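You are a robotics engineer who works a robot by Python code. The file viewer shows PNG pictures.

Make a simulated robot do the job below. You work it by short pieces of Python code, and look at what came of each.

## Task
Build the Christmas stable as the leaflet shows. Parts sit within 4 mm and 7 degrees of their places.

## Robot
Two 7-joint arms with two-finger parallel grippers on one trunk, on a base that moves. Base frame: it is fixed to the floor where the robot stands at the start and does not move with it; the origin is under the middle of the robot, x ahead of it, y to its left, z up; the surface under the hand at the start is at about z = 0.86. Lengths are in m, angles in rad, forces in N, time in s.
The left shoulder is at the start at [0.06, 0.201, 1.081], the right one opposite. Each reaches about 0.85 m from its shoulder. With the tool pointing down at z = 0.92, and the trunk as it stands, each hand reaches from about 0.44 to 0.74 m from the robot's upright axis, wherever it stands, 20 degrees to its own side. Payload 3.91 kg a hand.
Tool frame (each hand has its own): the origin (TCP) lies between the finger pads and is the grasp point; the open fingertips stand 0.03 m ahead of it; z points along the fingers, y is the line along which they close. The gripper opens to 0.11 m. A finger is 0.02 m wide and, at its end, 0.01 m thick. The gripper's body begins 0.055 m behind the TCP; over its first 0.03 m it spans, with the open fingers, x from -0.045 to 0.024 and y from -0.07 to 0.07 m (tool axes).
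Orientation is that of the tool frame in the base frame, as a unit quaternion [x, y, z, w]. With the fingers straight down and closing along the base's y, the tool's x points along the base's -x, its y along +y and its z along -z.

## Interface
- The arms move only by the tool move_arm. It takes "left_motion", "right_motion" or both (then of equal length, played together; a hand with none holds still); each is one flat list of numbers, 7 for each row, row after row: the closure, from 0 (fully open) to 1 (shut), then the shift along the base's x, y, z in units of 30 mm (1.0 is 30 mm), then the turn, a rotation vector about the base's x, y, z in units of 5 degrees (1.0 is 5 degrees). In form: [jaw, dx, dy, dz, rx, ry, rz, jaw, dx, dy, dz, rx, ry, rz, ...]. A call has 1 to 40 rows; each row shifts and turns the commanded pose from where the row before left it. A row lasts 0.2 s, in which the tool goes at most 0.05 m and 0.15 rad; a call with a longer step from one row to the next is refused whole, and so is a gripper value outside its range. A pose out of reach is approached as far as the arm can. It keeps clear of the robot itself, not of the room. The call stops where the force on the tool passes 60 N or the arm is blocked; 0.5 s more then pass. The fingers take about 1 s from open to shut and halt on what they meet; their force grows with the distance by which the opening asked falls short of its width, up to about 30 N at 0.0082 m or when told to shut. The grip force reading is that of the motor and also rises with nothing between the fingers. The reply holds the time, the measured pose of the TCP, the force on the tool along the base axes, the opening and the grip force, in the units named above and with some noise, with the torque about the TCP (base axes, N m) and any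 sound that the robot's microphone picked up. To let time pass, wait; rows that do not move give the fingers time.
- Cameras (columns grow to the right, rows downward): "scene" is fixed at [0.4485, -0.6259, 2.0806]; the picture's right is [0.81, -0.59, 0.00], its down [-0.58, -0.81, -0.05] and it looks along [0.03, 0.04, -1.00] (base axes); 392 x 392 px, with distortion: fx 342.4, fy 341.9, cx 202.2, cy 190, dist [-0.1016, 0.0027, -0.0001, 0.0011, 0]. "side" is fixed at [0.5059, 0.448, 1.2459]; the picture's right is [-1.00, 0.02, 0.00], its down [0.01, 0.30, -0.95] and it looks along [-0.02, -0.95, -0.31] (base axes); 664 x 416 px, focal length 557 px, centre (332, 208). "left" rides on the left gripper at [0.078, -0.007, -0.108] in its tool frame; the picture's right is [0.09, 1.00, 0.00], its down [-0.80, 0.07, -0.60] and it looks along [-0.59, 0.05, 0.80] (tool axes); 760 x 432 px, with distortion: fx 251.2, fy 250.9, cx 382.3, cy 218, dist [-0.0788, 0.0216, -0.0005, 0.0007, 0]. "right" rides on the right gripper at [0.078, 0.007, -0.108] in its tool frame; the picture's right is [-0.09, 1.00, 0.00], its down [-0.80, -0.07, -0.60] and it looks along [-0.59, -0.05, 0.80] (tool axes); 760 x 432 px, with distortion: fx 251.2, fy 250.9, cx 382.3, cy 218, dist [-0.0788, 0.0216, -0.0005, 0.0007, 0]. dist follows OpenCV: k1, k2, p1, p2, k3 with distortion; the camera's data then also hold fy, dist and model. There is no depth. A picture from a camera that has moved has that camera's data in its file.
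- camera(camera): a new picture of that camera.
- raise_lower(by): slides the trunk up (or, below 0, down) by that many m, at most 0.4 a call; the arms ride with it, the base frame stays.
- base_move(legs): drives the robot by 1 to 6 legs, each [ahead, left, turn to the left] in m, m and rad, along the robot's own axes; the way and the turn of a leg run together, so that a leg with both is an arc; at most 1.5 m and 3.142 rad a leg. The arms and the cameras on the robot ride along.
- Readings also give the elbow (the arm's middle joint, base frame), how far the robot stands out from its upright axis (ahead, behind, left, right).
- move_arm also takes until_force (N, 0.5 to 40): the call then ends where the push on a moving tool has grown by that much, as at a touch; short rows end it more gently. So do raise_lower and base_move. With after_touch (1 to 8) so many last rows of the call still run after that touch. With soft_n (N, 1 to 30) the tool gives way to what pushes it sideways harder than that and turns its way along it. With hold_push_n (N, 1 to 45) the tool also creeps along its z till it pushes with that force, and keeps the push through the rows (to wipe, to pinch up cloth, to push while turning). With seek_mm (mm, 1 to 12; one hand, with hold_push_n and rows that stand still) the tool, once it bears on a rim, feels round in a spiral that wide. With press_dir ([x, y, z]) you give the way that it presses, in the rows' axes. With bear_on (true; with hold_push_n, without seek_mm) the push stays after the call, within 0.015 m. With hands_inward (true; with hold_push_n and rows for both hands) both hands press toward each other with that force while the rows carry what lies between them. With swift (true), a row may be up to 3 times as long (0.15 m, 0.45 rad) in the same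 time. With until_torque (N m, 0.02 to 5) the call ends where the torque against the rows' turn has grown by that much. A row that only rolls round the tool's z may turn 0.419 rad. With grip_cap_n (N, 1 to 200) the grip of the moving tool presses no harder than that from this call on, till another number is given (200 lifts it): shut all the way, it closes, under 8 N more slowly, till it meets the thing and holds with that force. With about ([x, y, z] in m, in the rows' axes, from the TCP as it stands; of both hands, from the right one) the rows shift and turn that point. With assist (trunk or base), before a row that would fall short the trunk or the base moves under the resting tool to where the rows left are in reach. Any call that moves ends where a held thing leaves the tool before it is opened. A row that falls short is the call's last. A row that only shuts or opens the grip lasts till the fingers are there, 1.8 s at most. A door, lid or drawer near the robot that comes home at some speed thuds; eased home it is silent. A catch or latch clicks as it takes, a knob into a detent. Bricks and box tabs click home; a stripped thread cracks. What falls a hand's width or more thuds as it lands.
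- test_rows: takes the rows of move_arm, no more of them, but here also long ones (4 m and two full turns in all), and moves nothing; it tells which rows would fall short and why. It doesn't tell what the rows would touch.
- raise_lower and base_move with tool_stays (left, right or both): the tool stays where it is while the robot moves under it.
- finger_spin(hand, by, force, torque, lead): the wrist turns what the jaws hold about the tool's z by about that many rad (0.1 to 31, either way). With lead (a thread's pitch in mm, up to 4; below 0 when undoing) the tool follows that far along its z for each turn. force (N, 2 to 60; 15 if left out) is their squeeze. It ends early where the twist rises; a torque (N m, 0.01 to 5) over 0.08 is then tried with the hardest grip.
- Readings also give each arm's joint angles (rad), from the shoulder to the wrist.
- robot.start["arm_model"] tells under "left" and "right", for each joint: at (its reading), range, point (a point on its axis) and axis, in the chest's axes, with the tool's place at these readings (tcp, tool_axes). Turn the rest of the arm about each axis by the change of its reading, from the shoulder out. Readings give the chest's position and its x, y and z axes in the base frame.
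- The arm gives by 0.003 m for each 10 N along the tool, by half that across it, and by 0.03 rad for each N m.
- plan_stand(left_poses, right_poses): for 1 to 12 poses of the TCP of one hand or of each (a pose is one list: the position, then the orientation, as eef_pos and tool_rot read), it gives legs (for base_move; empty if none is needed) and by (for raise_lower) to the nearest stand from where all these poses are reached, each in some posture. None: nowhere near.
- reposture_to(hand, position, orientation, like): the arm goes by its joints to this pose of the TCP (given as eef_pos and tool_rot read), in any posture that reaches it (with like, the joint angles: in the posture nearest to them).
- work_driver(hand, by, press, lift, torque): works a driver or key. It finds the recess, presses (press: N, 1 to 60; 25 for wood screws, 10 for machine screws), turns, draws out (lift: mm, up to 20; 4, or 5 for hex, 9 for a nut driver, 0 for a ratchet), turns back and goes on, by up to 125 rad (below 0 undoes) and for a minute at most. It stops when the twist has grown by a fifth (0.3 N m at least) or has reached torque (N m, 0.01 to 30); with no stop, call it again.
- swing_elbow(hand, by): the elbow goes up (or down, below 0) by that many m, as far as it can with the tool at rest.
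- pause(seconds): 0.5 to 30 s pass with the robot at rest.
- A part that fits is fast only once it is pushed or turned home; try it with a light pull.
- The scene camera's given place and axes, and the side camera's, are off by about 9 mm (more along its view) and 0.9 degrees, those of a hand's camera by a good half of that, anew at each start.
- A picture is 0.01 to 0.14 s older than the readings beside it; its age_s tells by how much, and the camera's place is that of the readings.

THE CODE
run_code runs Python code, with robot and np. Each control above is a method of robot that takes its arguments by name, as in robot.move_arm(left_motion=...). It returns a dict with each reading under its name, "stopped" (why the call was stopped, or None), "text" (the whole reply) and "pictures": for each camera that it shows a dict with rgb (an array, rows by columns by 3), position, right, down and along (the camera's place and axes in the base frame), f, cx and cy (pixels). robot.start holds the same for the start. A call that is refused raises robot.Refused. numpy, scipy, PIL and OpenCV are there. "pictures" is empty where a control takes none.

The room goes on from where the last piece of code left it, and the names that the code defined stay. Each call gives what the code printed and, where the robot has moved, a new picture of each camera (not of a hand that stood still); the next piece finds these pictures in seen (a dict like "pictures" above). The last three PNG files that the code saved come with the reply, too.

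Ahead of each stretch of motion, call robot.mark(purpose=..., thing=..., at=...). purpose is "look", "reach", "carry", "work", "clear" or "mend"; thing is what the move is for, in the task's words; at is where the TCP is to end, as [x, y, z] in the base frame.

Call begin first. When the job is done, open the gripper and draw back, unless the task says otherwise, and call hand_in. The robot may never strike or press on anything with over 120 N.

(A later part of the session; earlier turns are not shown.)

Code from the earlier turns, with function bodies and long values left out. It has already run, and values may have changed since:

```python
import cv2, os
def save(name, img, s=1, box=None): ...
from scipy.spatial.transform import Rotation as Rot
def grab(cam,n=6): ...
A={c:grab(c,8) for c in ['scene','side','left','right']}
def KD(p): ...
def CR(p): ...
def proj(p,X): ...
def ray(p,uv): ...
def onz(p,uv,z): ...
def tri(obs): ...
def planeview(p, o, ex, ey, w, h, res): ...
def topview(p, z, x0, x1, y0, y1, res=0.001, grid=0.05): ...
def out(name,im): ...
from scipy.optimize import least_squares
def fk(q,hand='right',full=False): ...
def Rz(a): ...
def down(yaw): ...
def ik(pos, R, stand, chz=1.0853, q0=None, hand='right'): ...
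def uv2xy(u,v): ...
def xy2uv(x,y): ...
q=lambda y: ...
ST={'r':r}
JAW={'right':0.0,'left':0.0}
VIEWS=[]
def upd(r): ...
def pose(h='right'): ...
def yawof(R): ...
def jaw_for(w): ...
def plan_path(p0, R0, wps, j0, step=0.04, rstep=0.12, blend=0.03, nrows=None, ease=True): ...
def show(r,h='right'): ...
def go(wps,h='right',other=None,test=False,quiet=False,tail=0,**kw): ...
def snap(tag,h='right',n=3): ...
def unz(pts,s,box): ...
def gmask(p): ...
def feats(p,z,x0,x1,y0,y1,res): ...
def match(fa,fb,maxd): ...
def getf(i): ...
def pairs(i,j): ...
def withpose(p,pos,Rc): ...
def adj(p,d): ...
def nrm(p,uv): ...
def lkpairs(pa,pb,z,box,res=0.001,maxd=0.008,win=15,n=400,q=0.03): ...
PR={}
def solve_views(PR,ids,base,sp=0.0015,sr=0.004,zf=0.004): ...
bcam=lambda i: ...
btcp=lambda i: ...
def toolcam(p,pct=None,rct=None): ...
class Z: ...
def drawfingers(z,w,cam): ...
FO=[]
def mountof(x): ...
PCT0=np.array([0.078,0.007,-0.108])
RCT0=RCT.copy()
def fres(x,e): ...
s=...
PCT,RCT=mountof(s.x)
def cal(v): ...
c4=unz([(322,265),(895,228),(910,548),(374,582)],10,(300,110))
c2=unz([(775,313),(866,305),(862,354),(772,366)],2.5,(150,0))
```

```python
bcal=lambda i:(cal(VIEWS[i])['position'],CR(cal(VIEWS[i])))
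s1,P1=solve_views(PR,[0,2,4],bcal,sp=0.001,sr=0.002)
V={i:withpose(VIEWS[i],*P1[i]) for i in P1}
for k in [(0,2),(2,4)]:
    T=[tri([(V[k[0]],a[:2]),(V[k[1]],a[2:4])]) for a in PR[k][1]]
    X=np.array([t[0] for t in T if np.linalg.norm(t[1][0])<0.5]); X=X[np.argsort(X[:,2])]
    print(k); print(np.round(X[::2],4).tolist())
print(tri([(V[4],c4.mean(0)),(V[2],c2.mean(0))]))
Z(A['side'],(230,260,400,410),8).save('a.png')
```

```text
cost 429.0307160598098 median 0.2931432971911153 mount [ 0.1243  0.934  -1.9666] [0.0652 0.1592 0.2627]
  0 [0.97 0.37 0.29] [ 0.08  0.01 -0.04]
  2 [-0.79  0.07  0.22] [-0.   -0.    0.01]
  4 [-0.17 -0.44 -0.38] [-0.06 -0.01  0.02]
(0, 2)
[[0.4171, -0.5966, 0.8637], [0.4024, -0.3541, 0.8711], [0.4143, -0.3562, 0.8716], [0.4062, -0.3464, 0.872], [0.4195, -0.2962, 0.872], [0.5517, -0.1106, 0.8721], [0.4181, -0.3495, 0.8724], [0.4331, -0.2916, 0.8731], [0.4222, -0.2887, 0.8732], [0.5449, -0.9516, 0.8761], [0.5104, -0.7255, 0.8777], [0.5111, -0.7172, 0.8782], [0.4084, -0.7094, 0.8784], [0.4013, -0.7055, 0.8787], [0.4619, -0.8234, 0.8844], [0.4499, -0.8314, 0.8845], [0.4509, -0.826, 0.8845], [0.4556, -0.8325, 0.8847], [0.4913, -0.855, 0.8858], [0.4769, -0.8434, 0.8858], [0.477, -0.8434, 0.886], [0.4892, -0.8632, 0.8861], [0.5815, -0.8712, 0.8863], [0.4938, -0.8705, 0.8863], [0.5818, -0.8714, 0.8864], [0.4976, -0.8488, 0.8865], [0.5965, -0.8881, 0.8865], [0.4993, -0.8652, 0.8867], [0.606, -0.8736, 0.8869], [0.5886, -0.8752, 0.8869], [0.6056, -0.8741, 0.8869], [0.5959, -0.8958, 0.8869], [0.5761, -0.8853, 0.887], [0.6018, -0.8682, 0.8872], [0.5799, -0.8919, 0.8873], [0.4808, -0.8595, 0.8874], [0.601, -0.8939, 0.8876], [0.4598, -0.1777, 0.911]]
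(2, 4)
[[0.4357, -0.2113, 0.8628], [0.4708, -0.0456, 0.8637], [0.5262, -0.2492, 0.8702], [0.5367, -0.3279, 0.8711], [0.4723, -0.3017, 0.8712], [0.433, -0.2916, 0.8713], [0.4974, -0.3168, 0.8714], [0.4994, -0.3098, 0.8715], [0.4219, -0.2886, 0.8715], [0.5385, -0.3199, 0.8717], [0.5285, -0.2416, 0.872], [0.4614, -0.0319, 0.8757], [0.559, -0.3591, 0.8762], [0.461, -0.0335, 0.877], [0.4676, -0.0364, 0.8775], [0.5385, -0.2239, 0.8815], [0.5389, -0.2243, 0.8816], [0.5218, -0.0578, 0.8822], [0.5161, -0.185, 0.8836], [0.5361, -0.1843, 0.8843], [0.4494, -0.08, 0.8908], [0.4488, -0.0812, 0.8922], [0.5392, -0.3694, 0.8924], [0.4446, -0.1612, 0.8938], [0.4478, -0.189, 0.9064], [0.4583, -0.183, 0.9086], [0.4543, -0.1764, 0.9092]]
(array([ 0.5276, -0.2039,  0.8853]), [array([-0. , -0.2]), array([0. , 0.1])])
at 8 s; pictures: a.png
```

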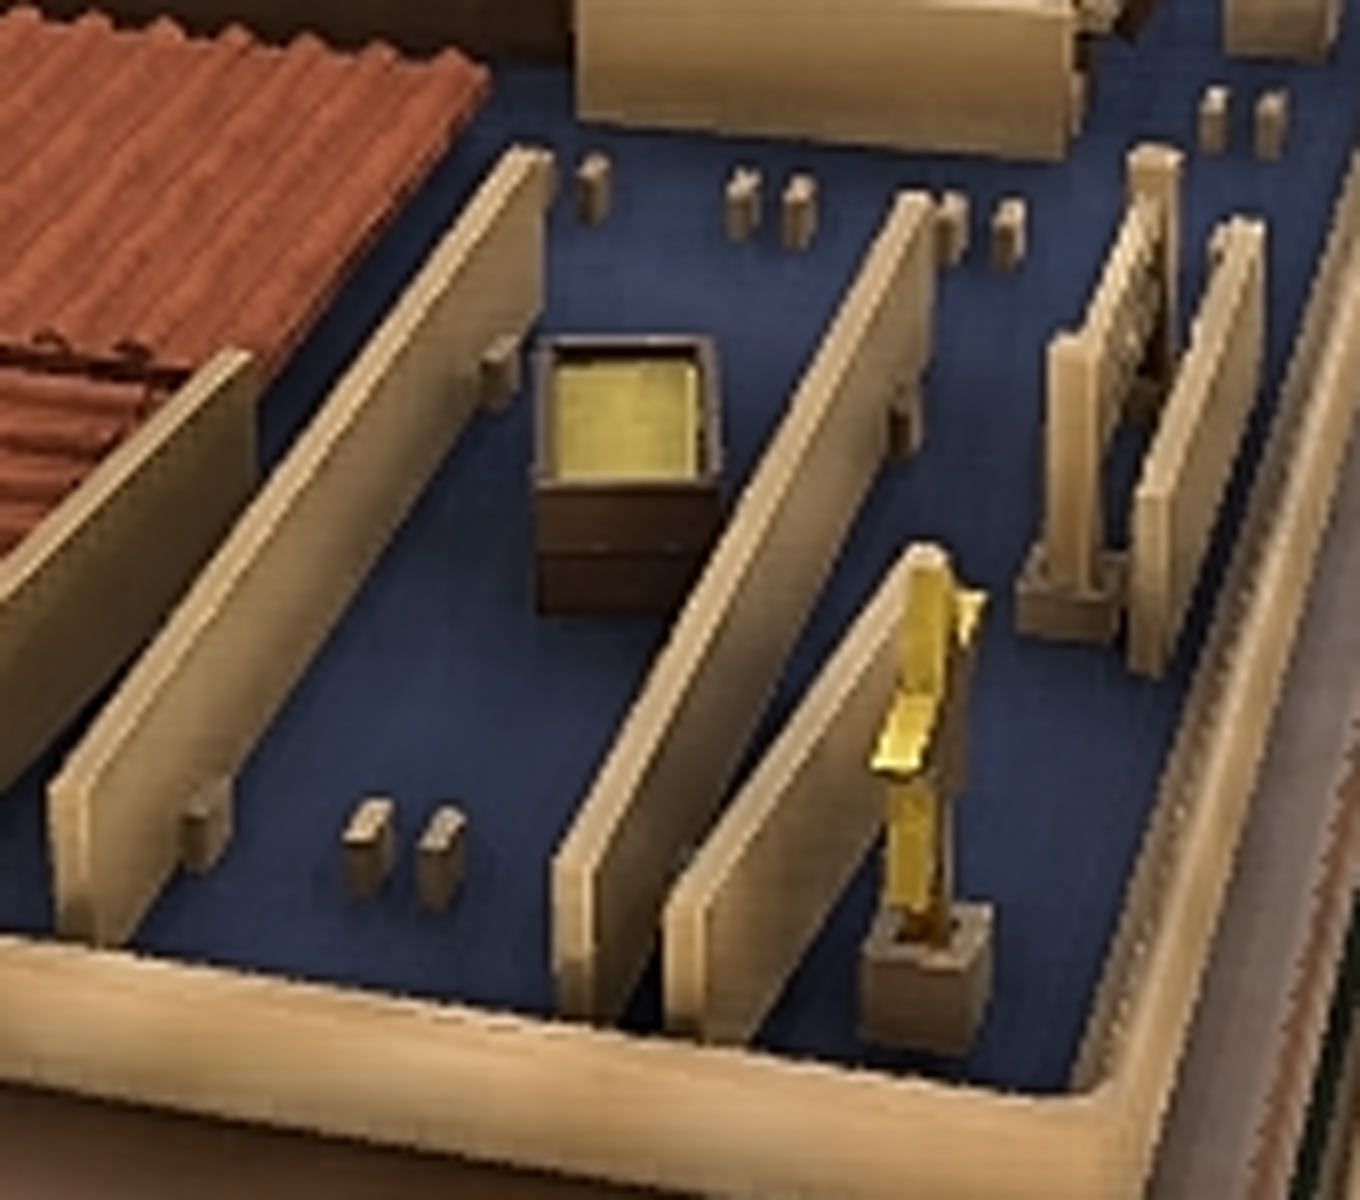

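```python
robot.mark(purpose='reach',thing='manger',at=[0.5276,-0.2039,0.906])
r=go([([0.5276,-0.2039,0.945],down(2),jaw_for(0.066)),([0.5276,-0.2039,0.906],down(2),jaw_for(0.066))],step=0.025,blend=0.015,tail=1)
v=snap('at manger')
z=Z(v,(280,120,500,265),6); drawfingers(z,v['w'],toolcam(v)).save('a.png')
Z(robot.camera(camera='side')['pictures']['side'],(250,250,380,370),8).save('b.png')
```

```text
right t 9.9 stop None pos [ 0.5267 -0.2041  0.9058] yaw 1.72 tilt [-0.23 -0.23] F [0.3, -0.1, 0.3] T [-0.01, 0.02, 0.01] w 0.066 g 0.0
   >> right joints allow a turn about the tool's z of: [3.665, -3.665]
view 5 at manger cam in tool [ 0.0777  0.0058 -0.1087]
at 10 s; pictures: scene, right, side, a.png, b.png
```

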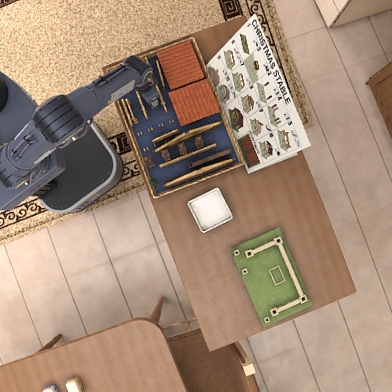

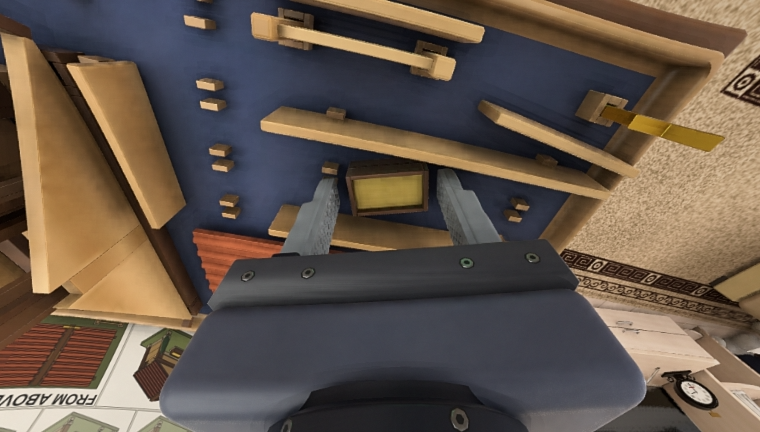

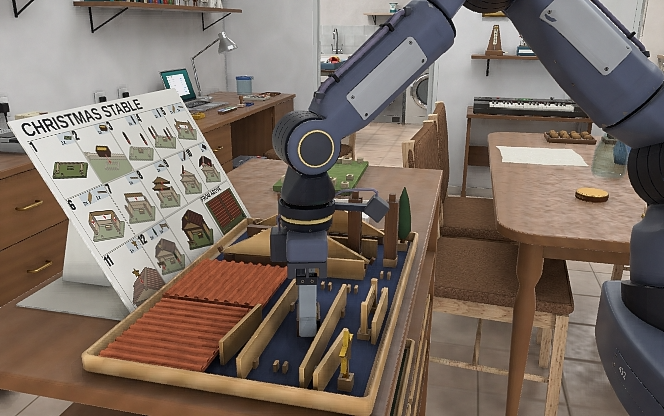

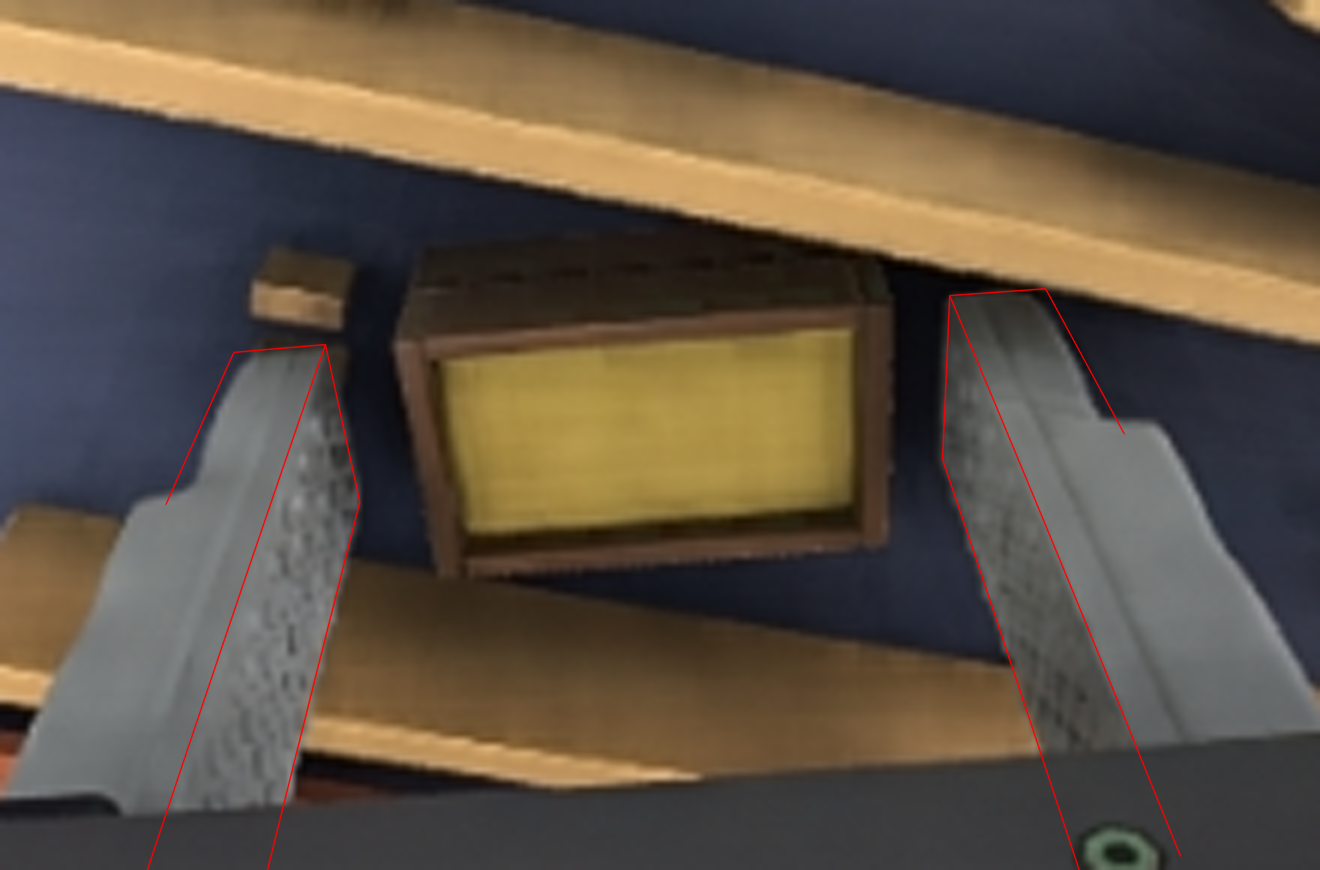

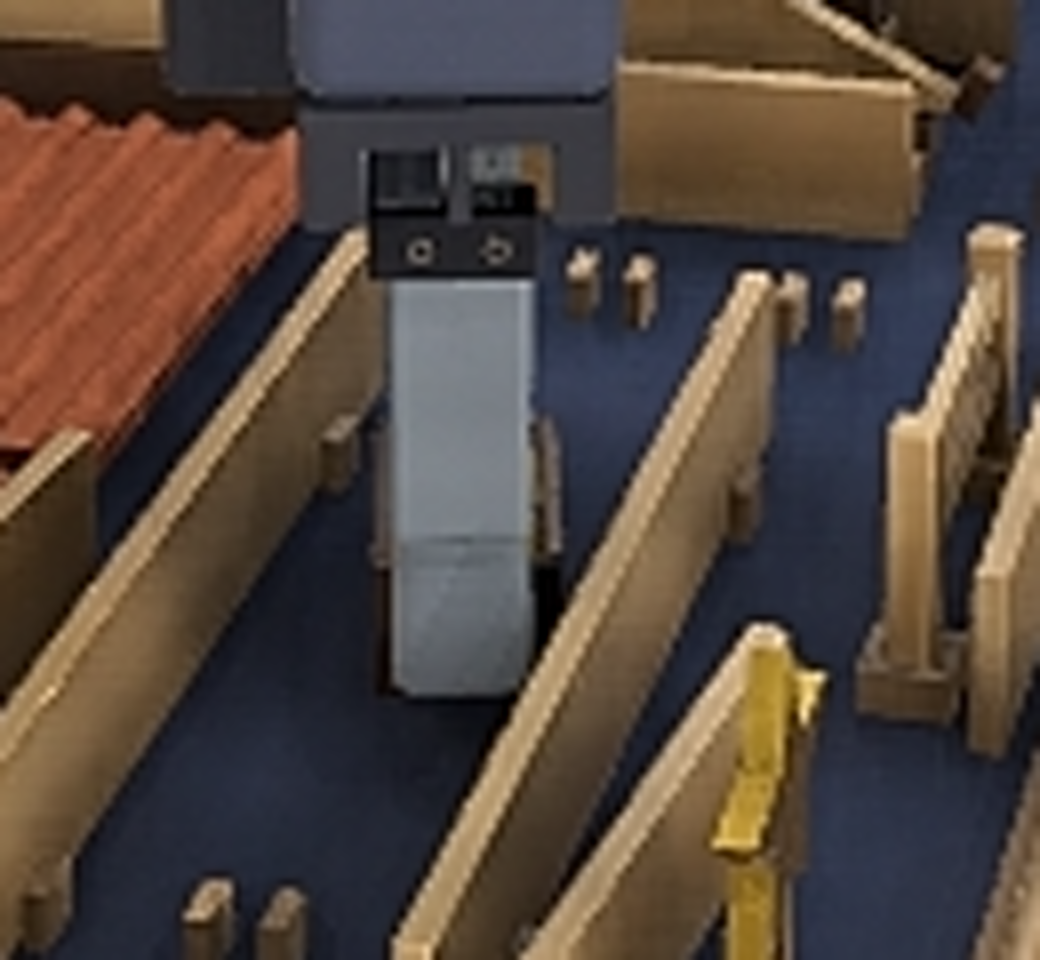

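```python
def grip(j,h='right',n=1,**kw):
    r=upd(robot.move_arm(**{h+'_motion':[j,0,0,0,0,0,0]*n},**kw)); JAW[h]=j; show(r,h); return r
grip(1.0,grip_cap_n=15)
v=snap('manger gripped')
robot.mark(purpose='carry',thing='manger',at=[0.525,-0.985,0.915])
p,R=pose()
r=go([(p+[0,0,0.06],None,None),([0.51,-0.24,1.075],down(-10),None)])
v=snap('manger lifted')
z=Z(v,(280,120,500,265),6); drawfingers(z,v['w'],toolcam(v)).save('a.png')
out('b.png',topview(V[0],0.858,0.1,0.7,-1.15,0.05,0.001,0.05))
out('c.png',topview(V[0],0.0,-0.1,0.7,-1.15,0.45,0.00125,0.1))
```

```text
right t 11.6 stop None pos [ 0.5272 -0.2056  0.9064] yaw 1.72 tilt [-0.11 -0.12] F [0.02, -0.03, 0.18] T [-0.01, -0.01, 0.02] w 0.0496 g 14.3
   >> right joints allow a turn about the tool's z of: [3.665, -3.665]
view 6 manger gripped cam in tool [ 0.0783  0.007  -0.1083]
right t 13.4 stop None pos [ 0.5098 -0.2389  1.0743] yaw -9.76 tilt [-0.22  0.13] F [0.3, -0.2, -0.3] T [0.01, 0.01, 0.0] w 0.0495 g 14.2
   >> right joints allow a turn about the tool's z of: [3.665, -3.665]
view 7 manger lifted cam in tool [ 0.0776  0.006  -0.1103]
at 13 s; pictures: scene, right, side, a.png, b.png, c.png
```

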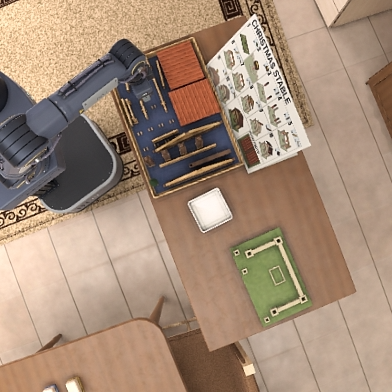

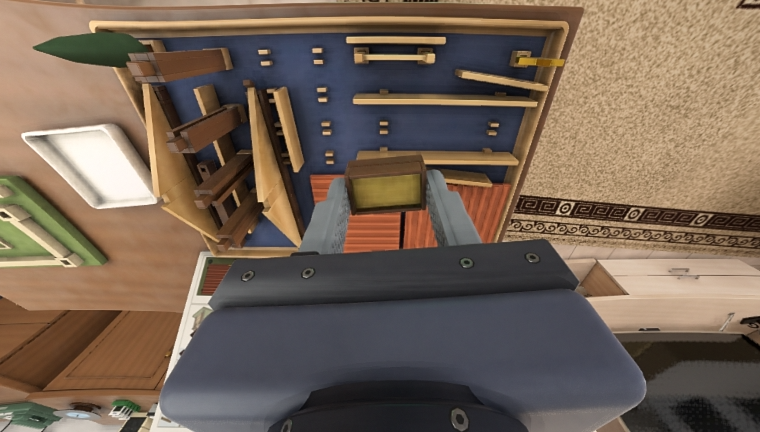

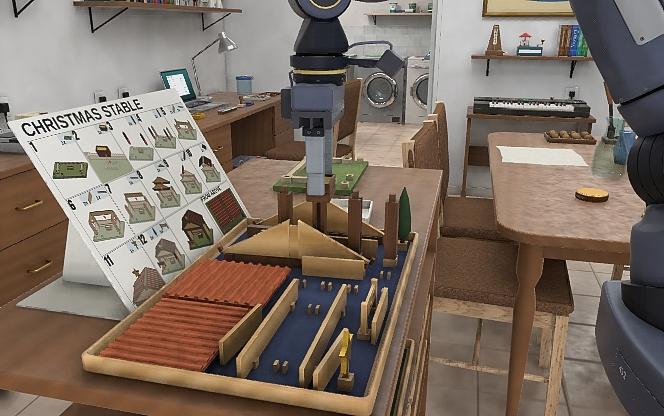

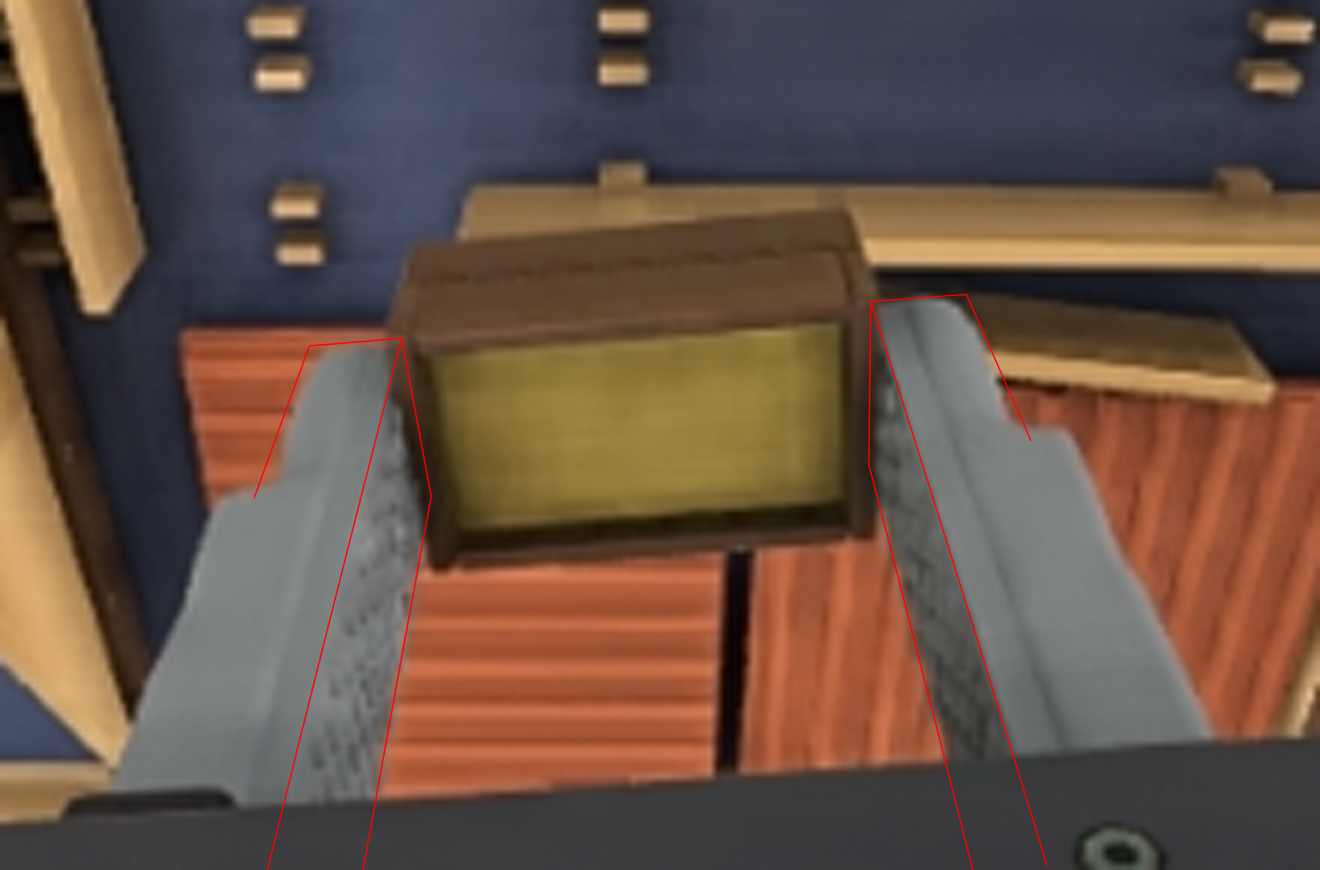

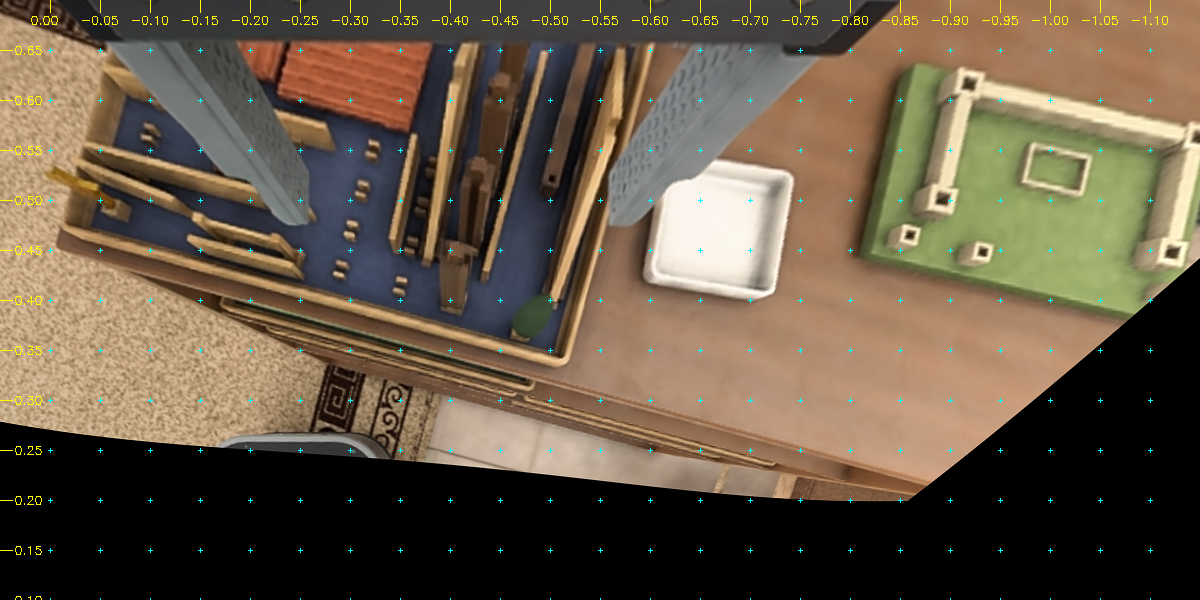

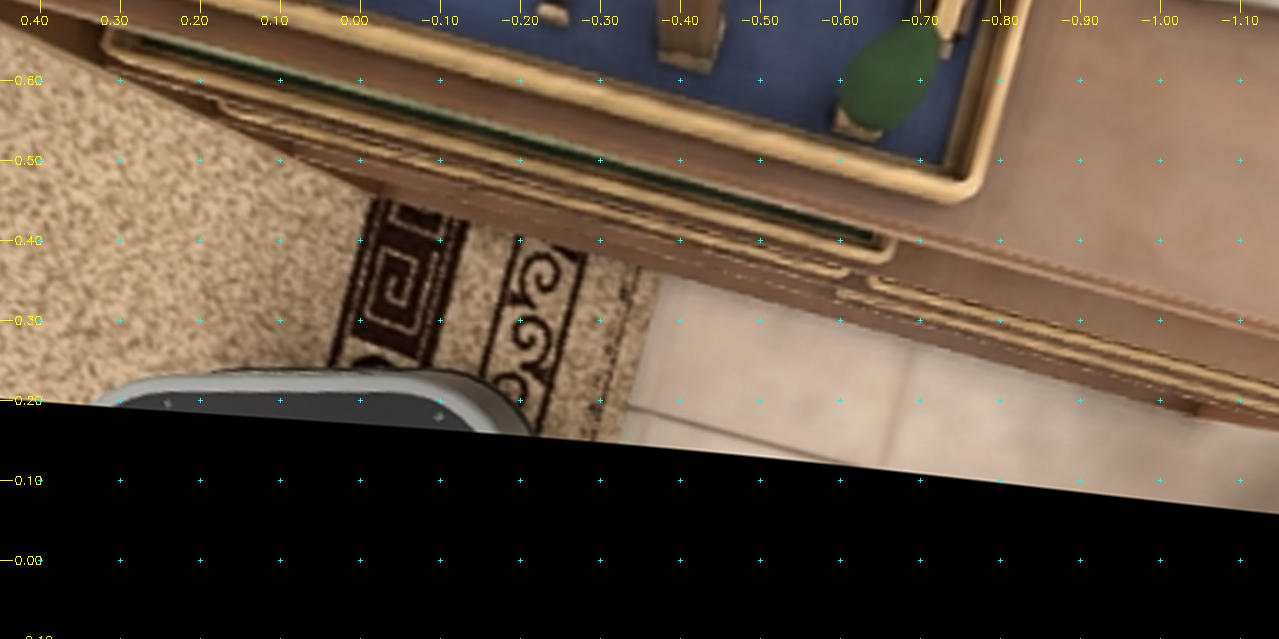

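```python
TH=-15.1
sc=robot.camera(camera='scene')['pictures']['scene']
Z(sc,(0,0,200,392),4).save('a.png')
print(tri([(A['scene'],(157,325)),(A['side'],(499,234))]))
print(onz(A['scene'],[(146,318),(0,345),(162,335)],0.75))
tg={'BR':([0.552,-1.11,0.99],-13),'BRhi':([0.552,-1.11,1.05],-13),'BL':([0.603,-0.888,0.99],-13),'FR':([0.44,-1.085,0.99],-13),'back':([0.578,-0.998,0.93],77),'back2':([0.578,-0.998,0.93],-103),
'post4':([0.57,-0.445,1.05],-13),'post1':([0.39,-0.40,0.99],-13),'gable':([0.56,-0.40,0.96],-15),'ridge':([0.58,-0.53,0.90],-15),'short':([0.49,-0.36,0.90],-15)}
for st in [(0.11,-0.55,27),(0.12,-0.52,27),(0.13,-0.53,15),(0.12,-0.50,30),(0.12,-0.55,20)]:
    S=(*uv2xy(st[0],st[1]),st[2]+TH); o={}
    for k,(p,y) in tg.items():
        q_,e=ik(p,down(y),S); o[k]=(round(e*1000),round(q_[3],2),round(q_[0],1))
    print(st,np.round(S,3),o)
```

```text
(array([ 0.0396, -0.894 ,  0.7423]), [array([ 0.6, -0.3]), array([ 0.9, -0.1])])
[[ 0.0207 -0.845   0.75  ]
 [-0.5454 -0.5993  0.75  ]
 [ 0.0322 -0.9352  0.75  ]]
(0.11, -0.55, 27) [-0.037 -0.56  11.9  ] {'BR': (0, np.float64(0.58), np.float64(0.8)), 'BRhi': (0, np.float64(0.41), np.float64(0.7)), 'BL': (0, np.float64(0.99), np.float64(0.3)), 'FR': (0, np.float64(1.28), np.float64(0.7)), 'back': (0, np.float64(0.95), np.float64(0.7)), 'back2': (0, np.float64(0.95), np.float64(0.4)), 'post4': (0, np.float64(0.66), np.float64(-0.4)), 'post1': (0, np.float64(1.44), np.float64(-0.7)), 'gable': (0, np.float64(0.7), np.float64(-0.4)), 'ridge': (0, np.float64(1.06), np.float64(-0.3)), 'short': (0, np.float64(0.97), np.float64(-0.6))}
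(0.12, -0.52, 27) [-0.02  -0.533 11.9  ] {'BR': (0, np.float64(0.56), np.float64(0.8)), 'BRhi': (0, np.float64(0.37), np.float64(0.8)), 'BL': (0, np.float64(1.05), np.float64(0.4)), 'FR': (0, np.float64(1.25), np.float64(0.8)), 'back': (0, np.float64(0.97), np.float64(0.7)), 'back2': (0, np.float64(0.97), np.float64(0.5)), 'post4': (0, np.float64(0.88), np.float64(-0.4)), 'post1': (0, np.float64(1.58), np.float64(-0.7)), 'gable': (0, np.float64(0.92), np.float64(-0.4)), 'ridge': (0, np.float64(1.21), np.float64(-0.2)), 'short': (0, np.float64(1.15), np.float64(-0.6))}
(0.13, -0.53, 15) [-0.013 -0.546 -0.1  ] {'BR': (0, np.float64(0.45), np.float64(0.5)), 'BRhi': (0, np.float64(0.2), np.float64(0.5)), 'BL': (0, np.float64(0.89), np.float64(0.1)), 'FR': (0, np.float64(1.22), np.float64(0.6)), 'back': (0, np.float64(0.86), np.float64(0.5)), 'back2': (0, np.float64(0.86), np.float64(0.3)), 'post4': (0, np.float64(0.51), np.float64(-0.6)), 'post1': (0, np.float64(1.38), np.float64(-0.8)), 'gable': (0, np.float64(0.55), np.float64(-0.6)), 'ridge': (0, np.float64(0.96), np.float64(-0.4)), 'short': (0, np.float64(0.87), np.float64(-0.7))}
(0.12, -0.5, 30) [-0.014 -0.514 14.9  ] {'BR': (0, np.float64(0.5), np.float64(0.9)), 'BRhi': (0, np.float64(0.28), np.float64(0.9)), 'BL': (0, np.float64(1.08), np.float64(0.5)), 'FR': (0, np.float64(1.21), np.float64(0.9)), 'back': (0, np.float64(0.97), np.float64(0.8)), 'back2': (0, np.float64(0.97), np.float64(0.6)), 'post4': (0, np.float64(1.04), np.float64(-0.4)), 'post1': (0, np.float64(1.69), np.float64(-0.7)), 'gable': (0, np.float64(1.09), np.float64(-0.4)), 'ridge': (0, np.float64(1.32), np.float64(-0.2)), 'short': (0, np.float64(1.3), np.float64(-0.5))}
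(0.12, -0.55, 20) [-0.027 -0.562  4.9  ] {'BR': (0, np.float64(0.55), np.float64(0.6)), 'BRhi': (0, np.float64(0.37), np.float64(0.6)), 'BL': (0, np.float64(0.93), np.float64(0.2)), 'FR': (0, np.float64(1.27), np.float64(0.6)), 'back': (0, np.float64(0.91), np.float64(0.5)), 'back2': (0, np.float64(0.91), np.float64(0.3)), 'post4': (0, np.float64(0.47), np.float64(-0.5)), 'post1': (0, np.float64(1.35), np.float64(-0.8)), 'gable': (0, np.float64(0.5), np.float64(-0.5)), 'ridge': (0, np.float64(0.95), np.float64(-0.4)), 'short': (0, np.float64(0.83), np.float64(-0.7))}
at 13 s; pictures: a.png
```

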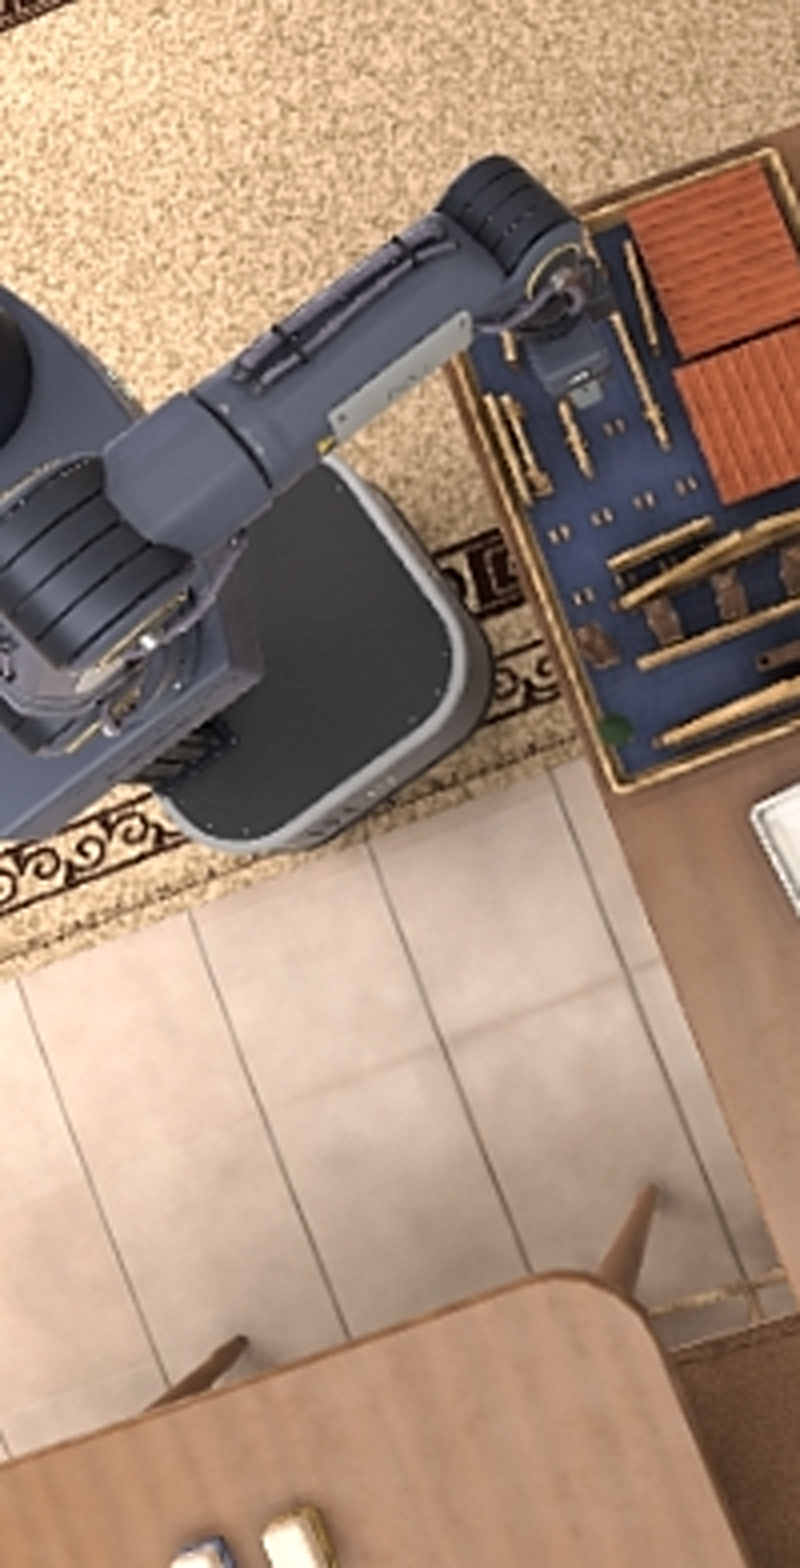

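```python
for z in (0.6,0.75,0.9,1.1): print(z,onz(sc,[(65.5,170),(29,196),(0,209.5)],z)[:,:2].round(3).tolist())
E=onz(sc,[(135,318.5),(60,346),(0,366)],0.745); print(E,[xy2uv(*e[:2]) for e in E])
print('legs',[xy2uv(*e[:2]) for e in onz(sc,[(163.5,297),(61,335)],0)])
print('base',onz(sc,[(122.5,162),(115,182),(78,211),(60,213)],0.15))
print('table corner scene',onz(sc,[(103,67.5)],0.858),'hand',onz(V[2],unz([(1190,152)],2.5,(150,0)),0.858))
qd=lambda y:list(Rot.from_matrix(down(y)).as_quat())
for ks in (['BR','BL','FR','back'],['BRhi','BL','back2','ridge'],['BR','post1'],['BR','post4']):
    print(ks,robot.plan_stand(right_poses=[[*tg[k][0],*qd(tg[k][1])] for k in ks])['text'])
```

```text
0.6 [[0.056, -0.136], [-0.147, -0.132], [-0.295, -0.101]]
0.75 [[0.096, -0.186], [-0.087, -0.182], [-0.219, -0.154]]
0.9 [[0.135, -0.235], [-0.026, -0.232], [-0.144, -0.207]]
1.1 [[0.188, -0.302], [0.054, -0.299], [-0.044, -0.278]]
[[-0.0176 -0.8227  0.745 ]
 [-0.3341 -0.7417  0.745 ]
 [-0.6047 -0.6691  0.745 ]] [array([ 0.1974, -0.7989]), array([-0.1293, -0.8031]), array([-0.4095, -0.8035])]
legs [array([ 0.1856, -0.9091]), array([-0.5016, -0.9164])]
base [[ 0.2332 -0.1465  0.15  ]
 [ 0.1324 -0.2151  0.15  ]
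 [-0.1376 -0.2249  0.15  ]
 [-0.2309 -0.1724  0.15  ]]
table corner scene [[0.4544 0.0153 0.858 ]] hand [[ 0.4531 -0.007   0.858 ]]
['BR', 'BL', 'FR', 'back'] legs: [[1.05, -1.125, 0.0], [0.0, 0.0, -1.047]]
by: 0.0
['BRhi', 'BL', 'back2', 'ridge'] legs: [[1.125, -0.9, 0.0], [0.0, 0.0, -1.571]]
by: 0.0
['BR', 'post1'] legs: None
by: None
['BR', 'post4'] legs: [[1.2, -0.675, 0.0], [0.0, 0.0, -1.571]]
by: 0.0
at 13 s; pictures: scene, side
```

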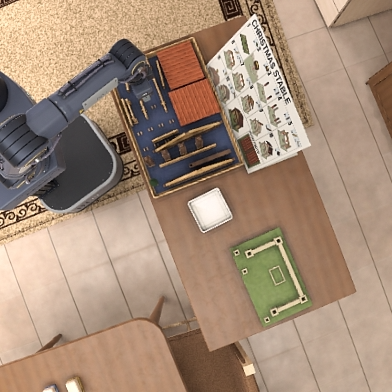

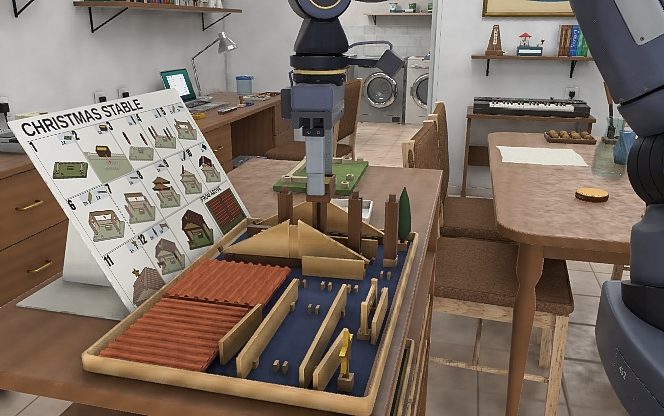

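```python
def drive(u,v,rel,**kw):
    x,y,h=ST['r']['robot x, y, heading']
    tx,ty=uv2xy(u,v); th=np.radians(rel+TH)-h
    d=(Rz(-np.degrees(h))@np.array([tx-x,ty-y,0]))[:2]
    if abs(th)>1e-4:
        Vm=np.array([[np.sin(th)/th,-(1-np.cos(th))/th],[(1-np.cos(th))/th,np.sin(th)/th]]); d=np.linalg.solve(Vm,d)
    r=upd(robot.base_move(legs=[[float(d[0]),float(d[1]),float(th)]],**kw)); show(r)
    b=r['robot x, y, heading']; print('base',b,'uv',xy2uv(*b[:2]),'rel %.1f'%(np.degrees(b[2])-TH),'chest',r['chest position'],np.degrees(np.arctan2(r['chest axes'][0][1],r['chest axes'][0][0])),r['stands out'])
    return r
r=drive(0.112,-0.555,27)
v=snap('after drive 1')
save('a.png',v['rgb'],2,(0,0,760,432))
```

```text
right t 16.7 stop None pos [ 0.5162 -0.6875  1.0731] yaw 2.29 tilt [0.11 0.  ] F [0.4, 1.2, -0.6] T [-0.01, 0.0, 0.04] w 0.0495 g 14.7
base [-0.032, -0.5616, 0.207] uv [ 0.1154 -0.5505] rel 27.0 chest [-0.0306, -0.5588, 1.0816] 12.011120673030561 [0.557, 0.287, 0.419, 0.358]
view 8 after drive 1 cam in tool [ 0.077   0.0058 -0.1086]
at 17 s; pictures: scene, right, left, side, a.png
```

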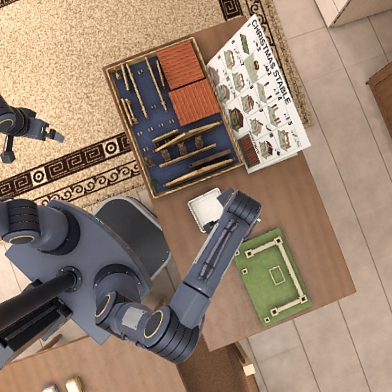

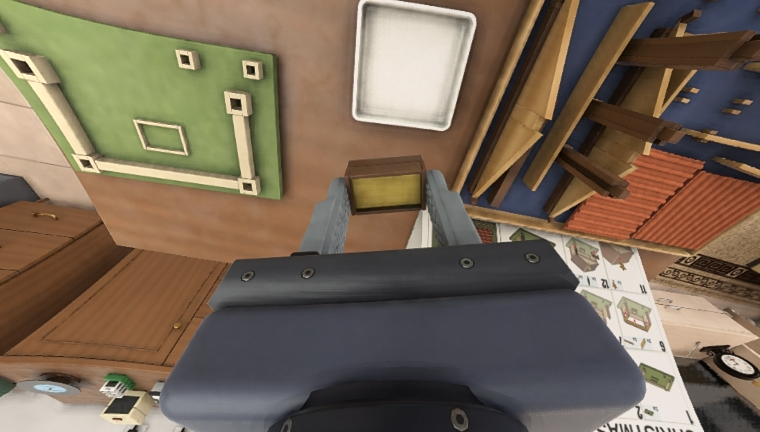

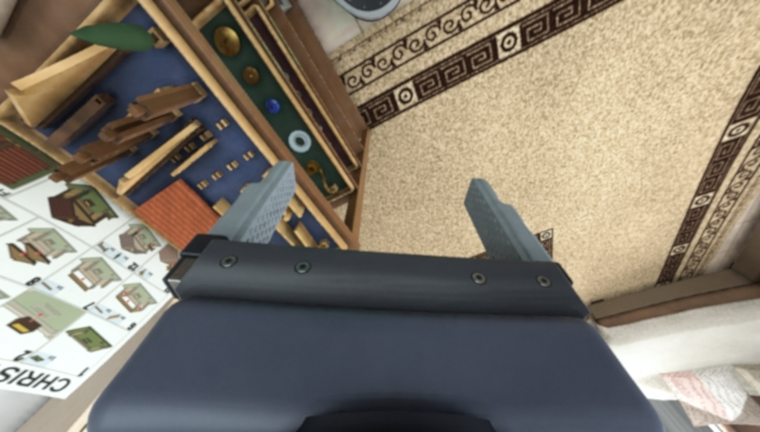

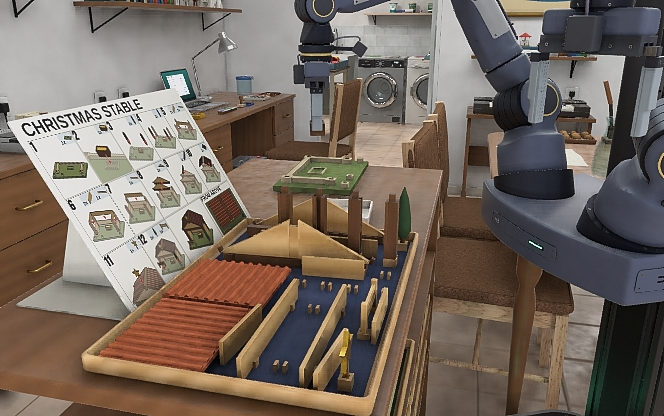

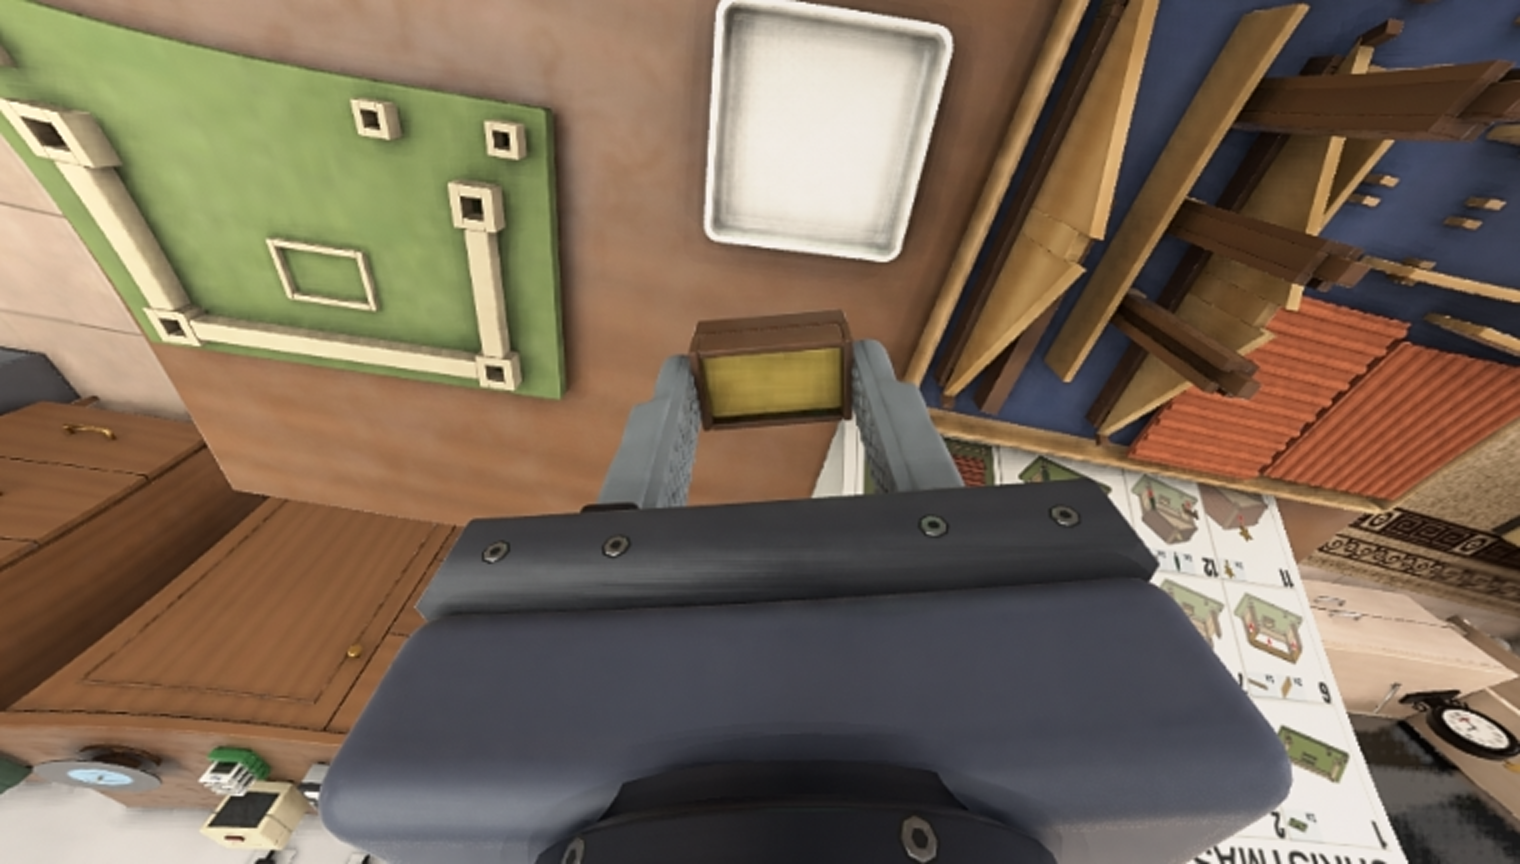

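```python
out('a.png',np.hstack([topview(c,0.8865,0.36,0.66,-1.16,-0.78,0.0005,0.02) for c in (cal(VIEWS[8]),V[2])]))
X=onz(cal(VIEWS[8]),unz([(266,240),(362,254),(377,310),(289,297)],2,(0,0)),0.874); print(X,X.mean(0))
m=X.mean(0)
r=go([([m[0]-0.005,m[1]+0.03,1.02],down(-11),None),([m[0],m[1],0.985],down(-12.5),None)])
v=snap('above manger place')
save('b.png',v['rgb'],2.2,(50,0,710,280))
```

```text
[[ 0.4966 -1.0067  0.874 ]
 [ 0.5097 -0.9476  0.874 ]
 [ 0.547  -0.9563  0.874 ]
 [ 0.5337 -1.0145  0.874 ]] [ 0.5218 -0.9813  0.874 ]
right t 19.7 stop None pos [ 0.5217 -0.9819  0.9862] yaw -12.40 tilt [0. 0.] F [0.7, 0.7, -0.7] T [0.03, 0.03, -0.01] w 0.0495 g 14.2
   >> right joints allow a turn about the tool's z of: [3.84, -3.142]
view 9 above manger place cam in tool [ 0.077   0.0068 -0.1082]
at 20 s; pictures: scene, right, side, a.png, b.png
```

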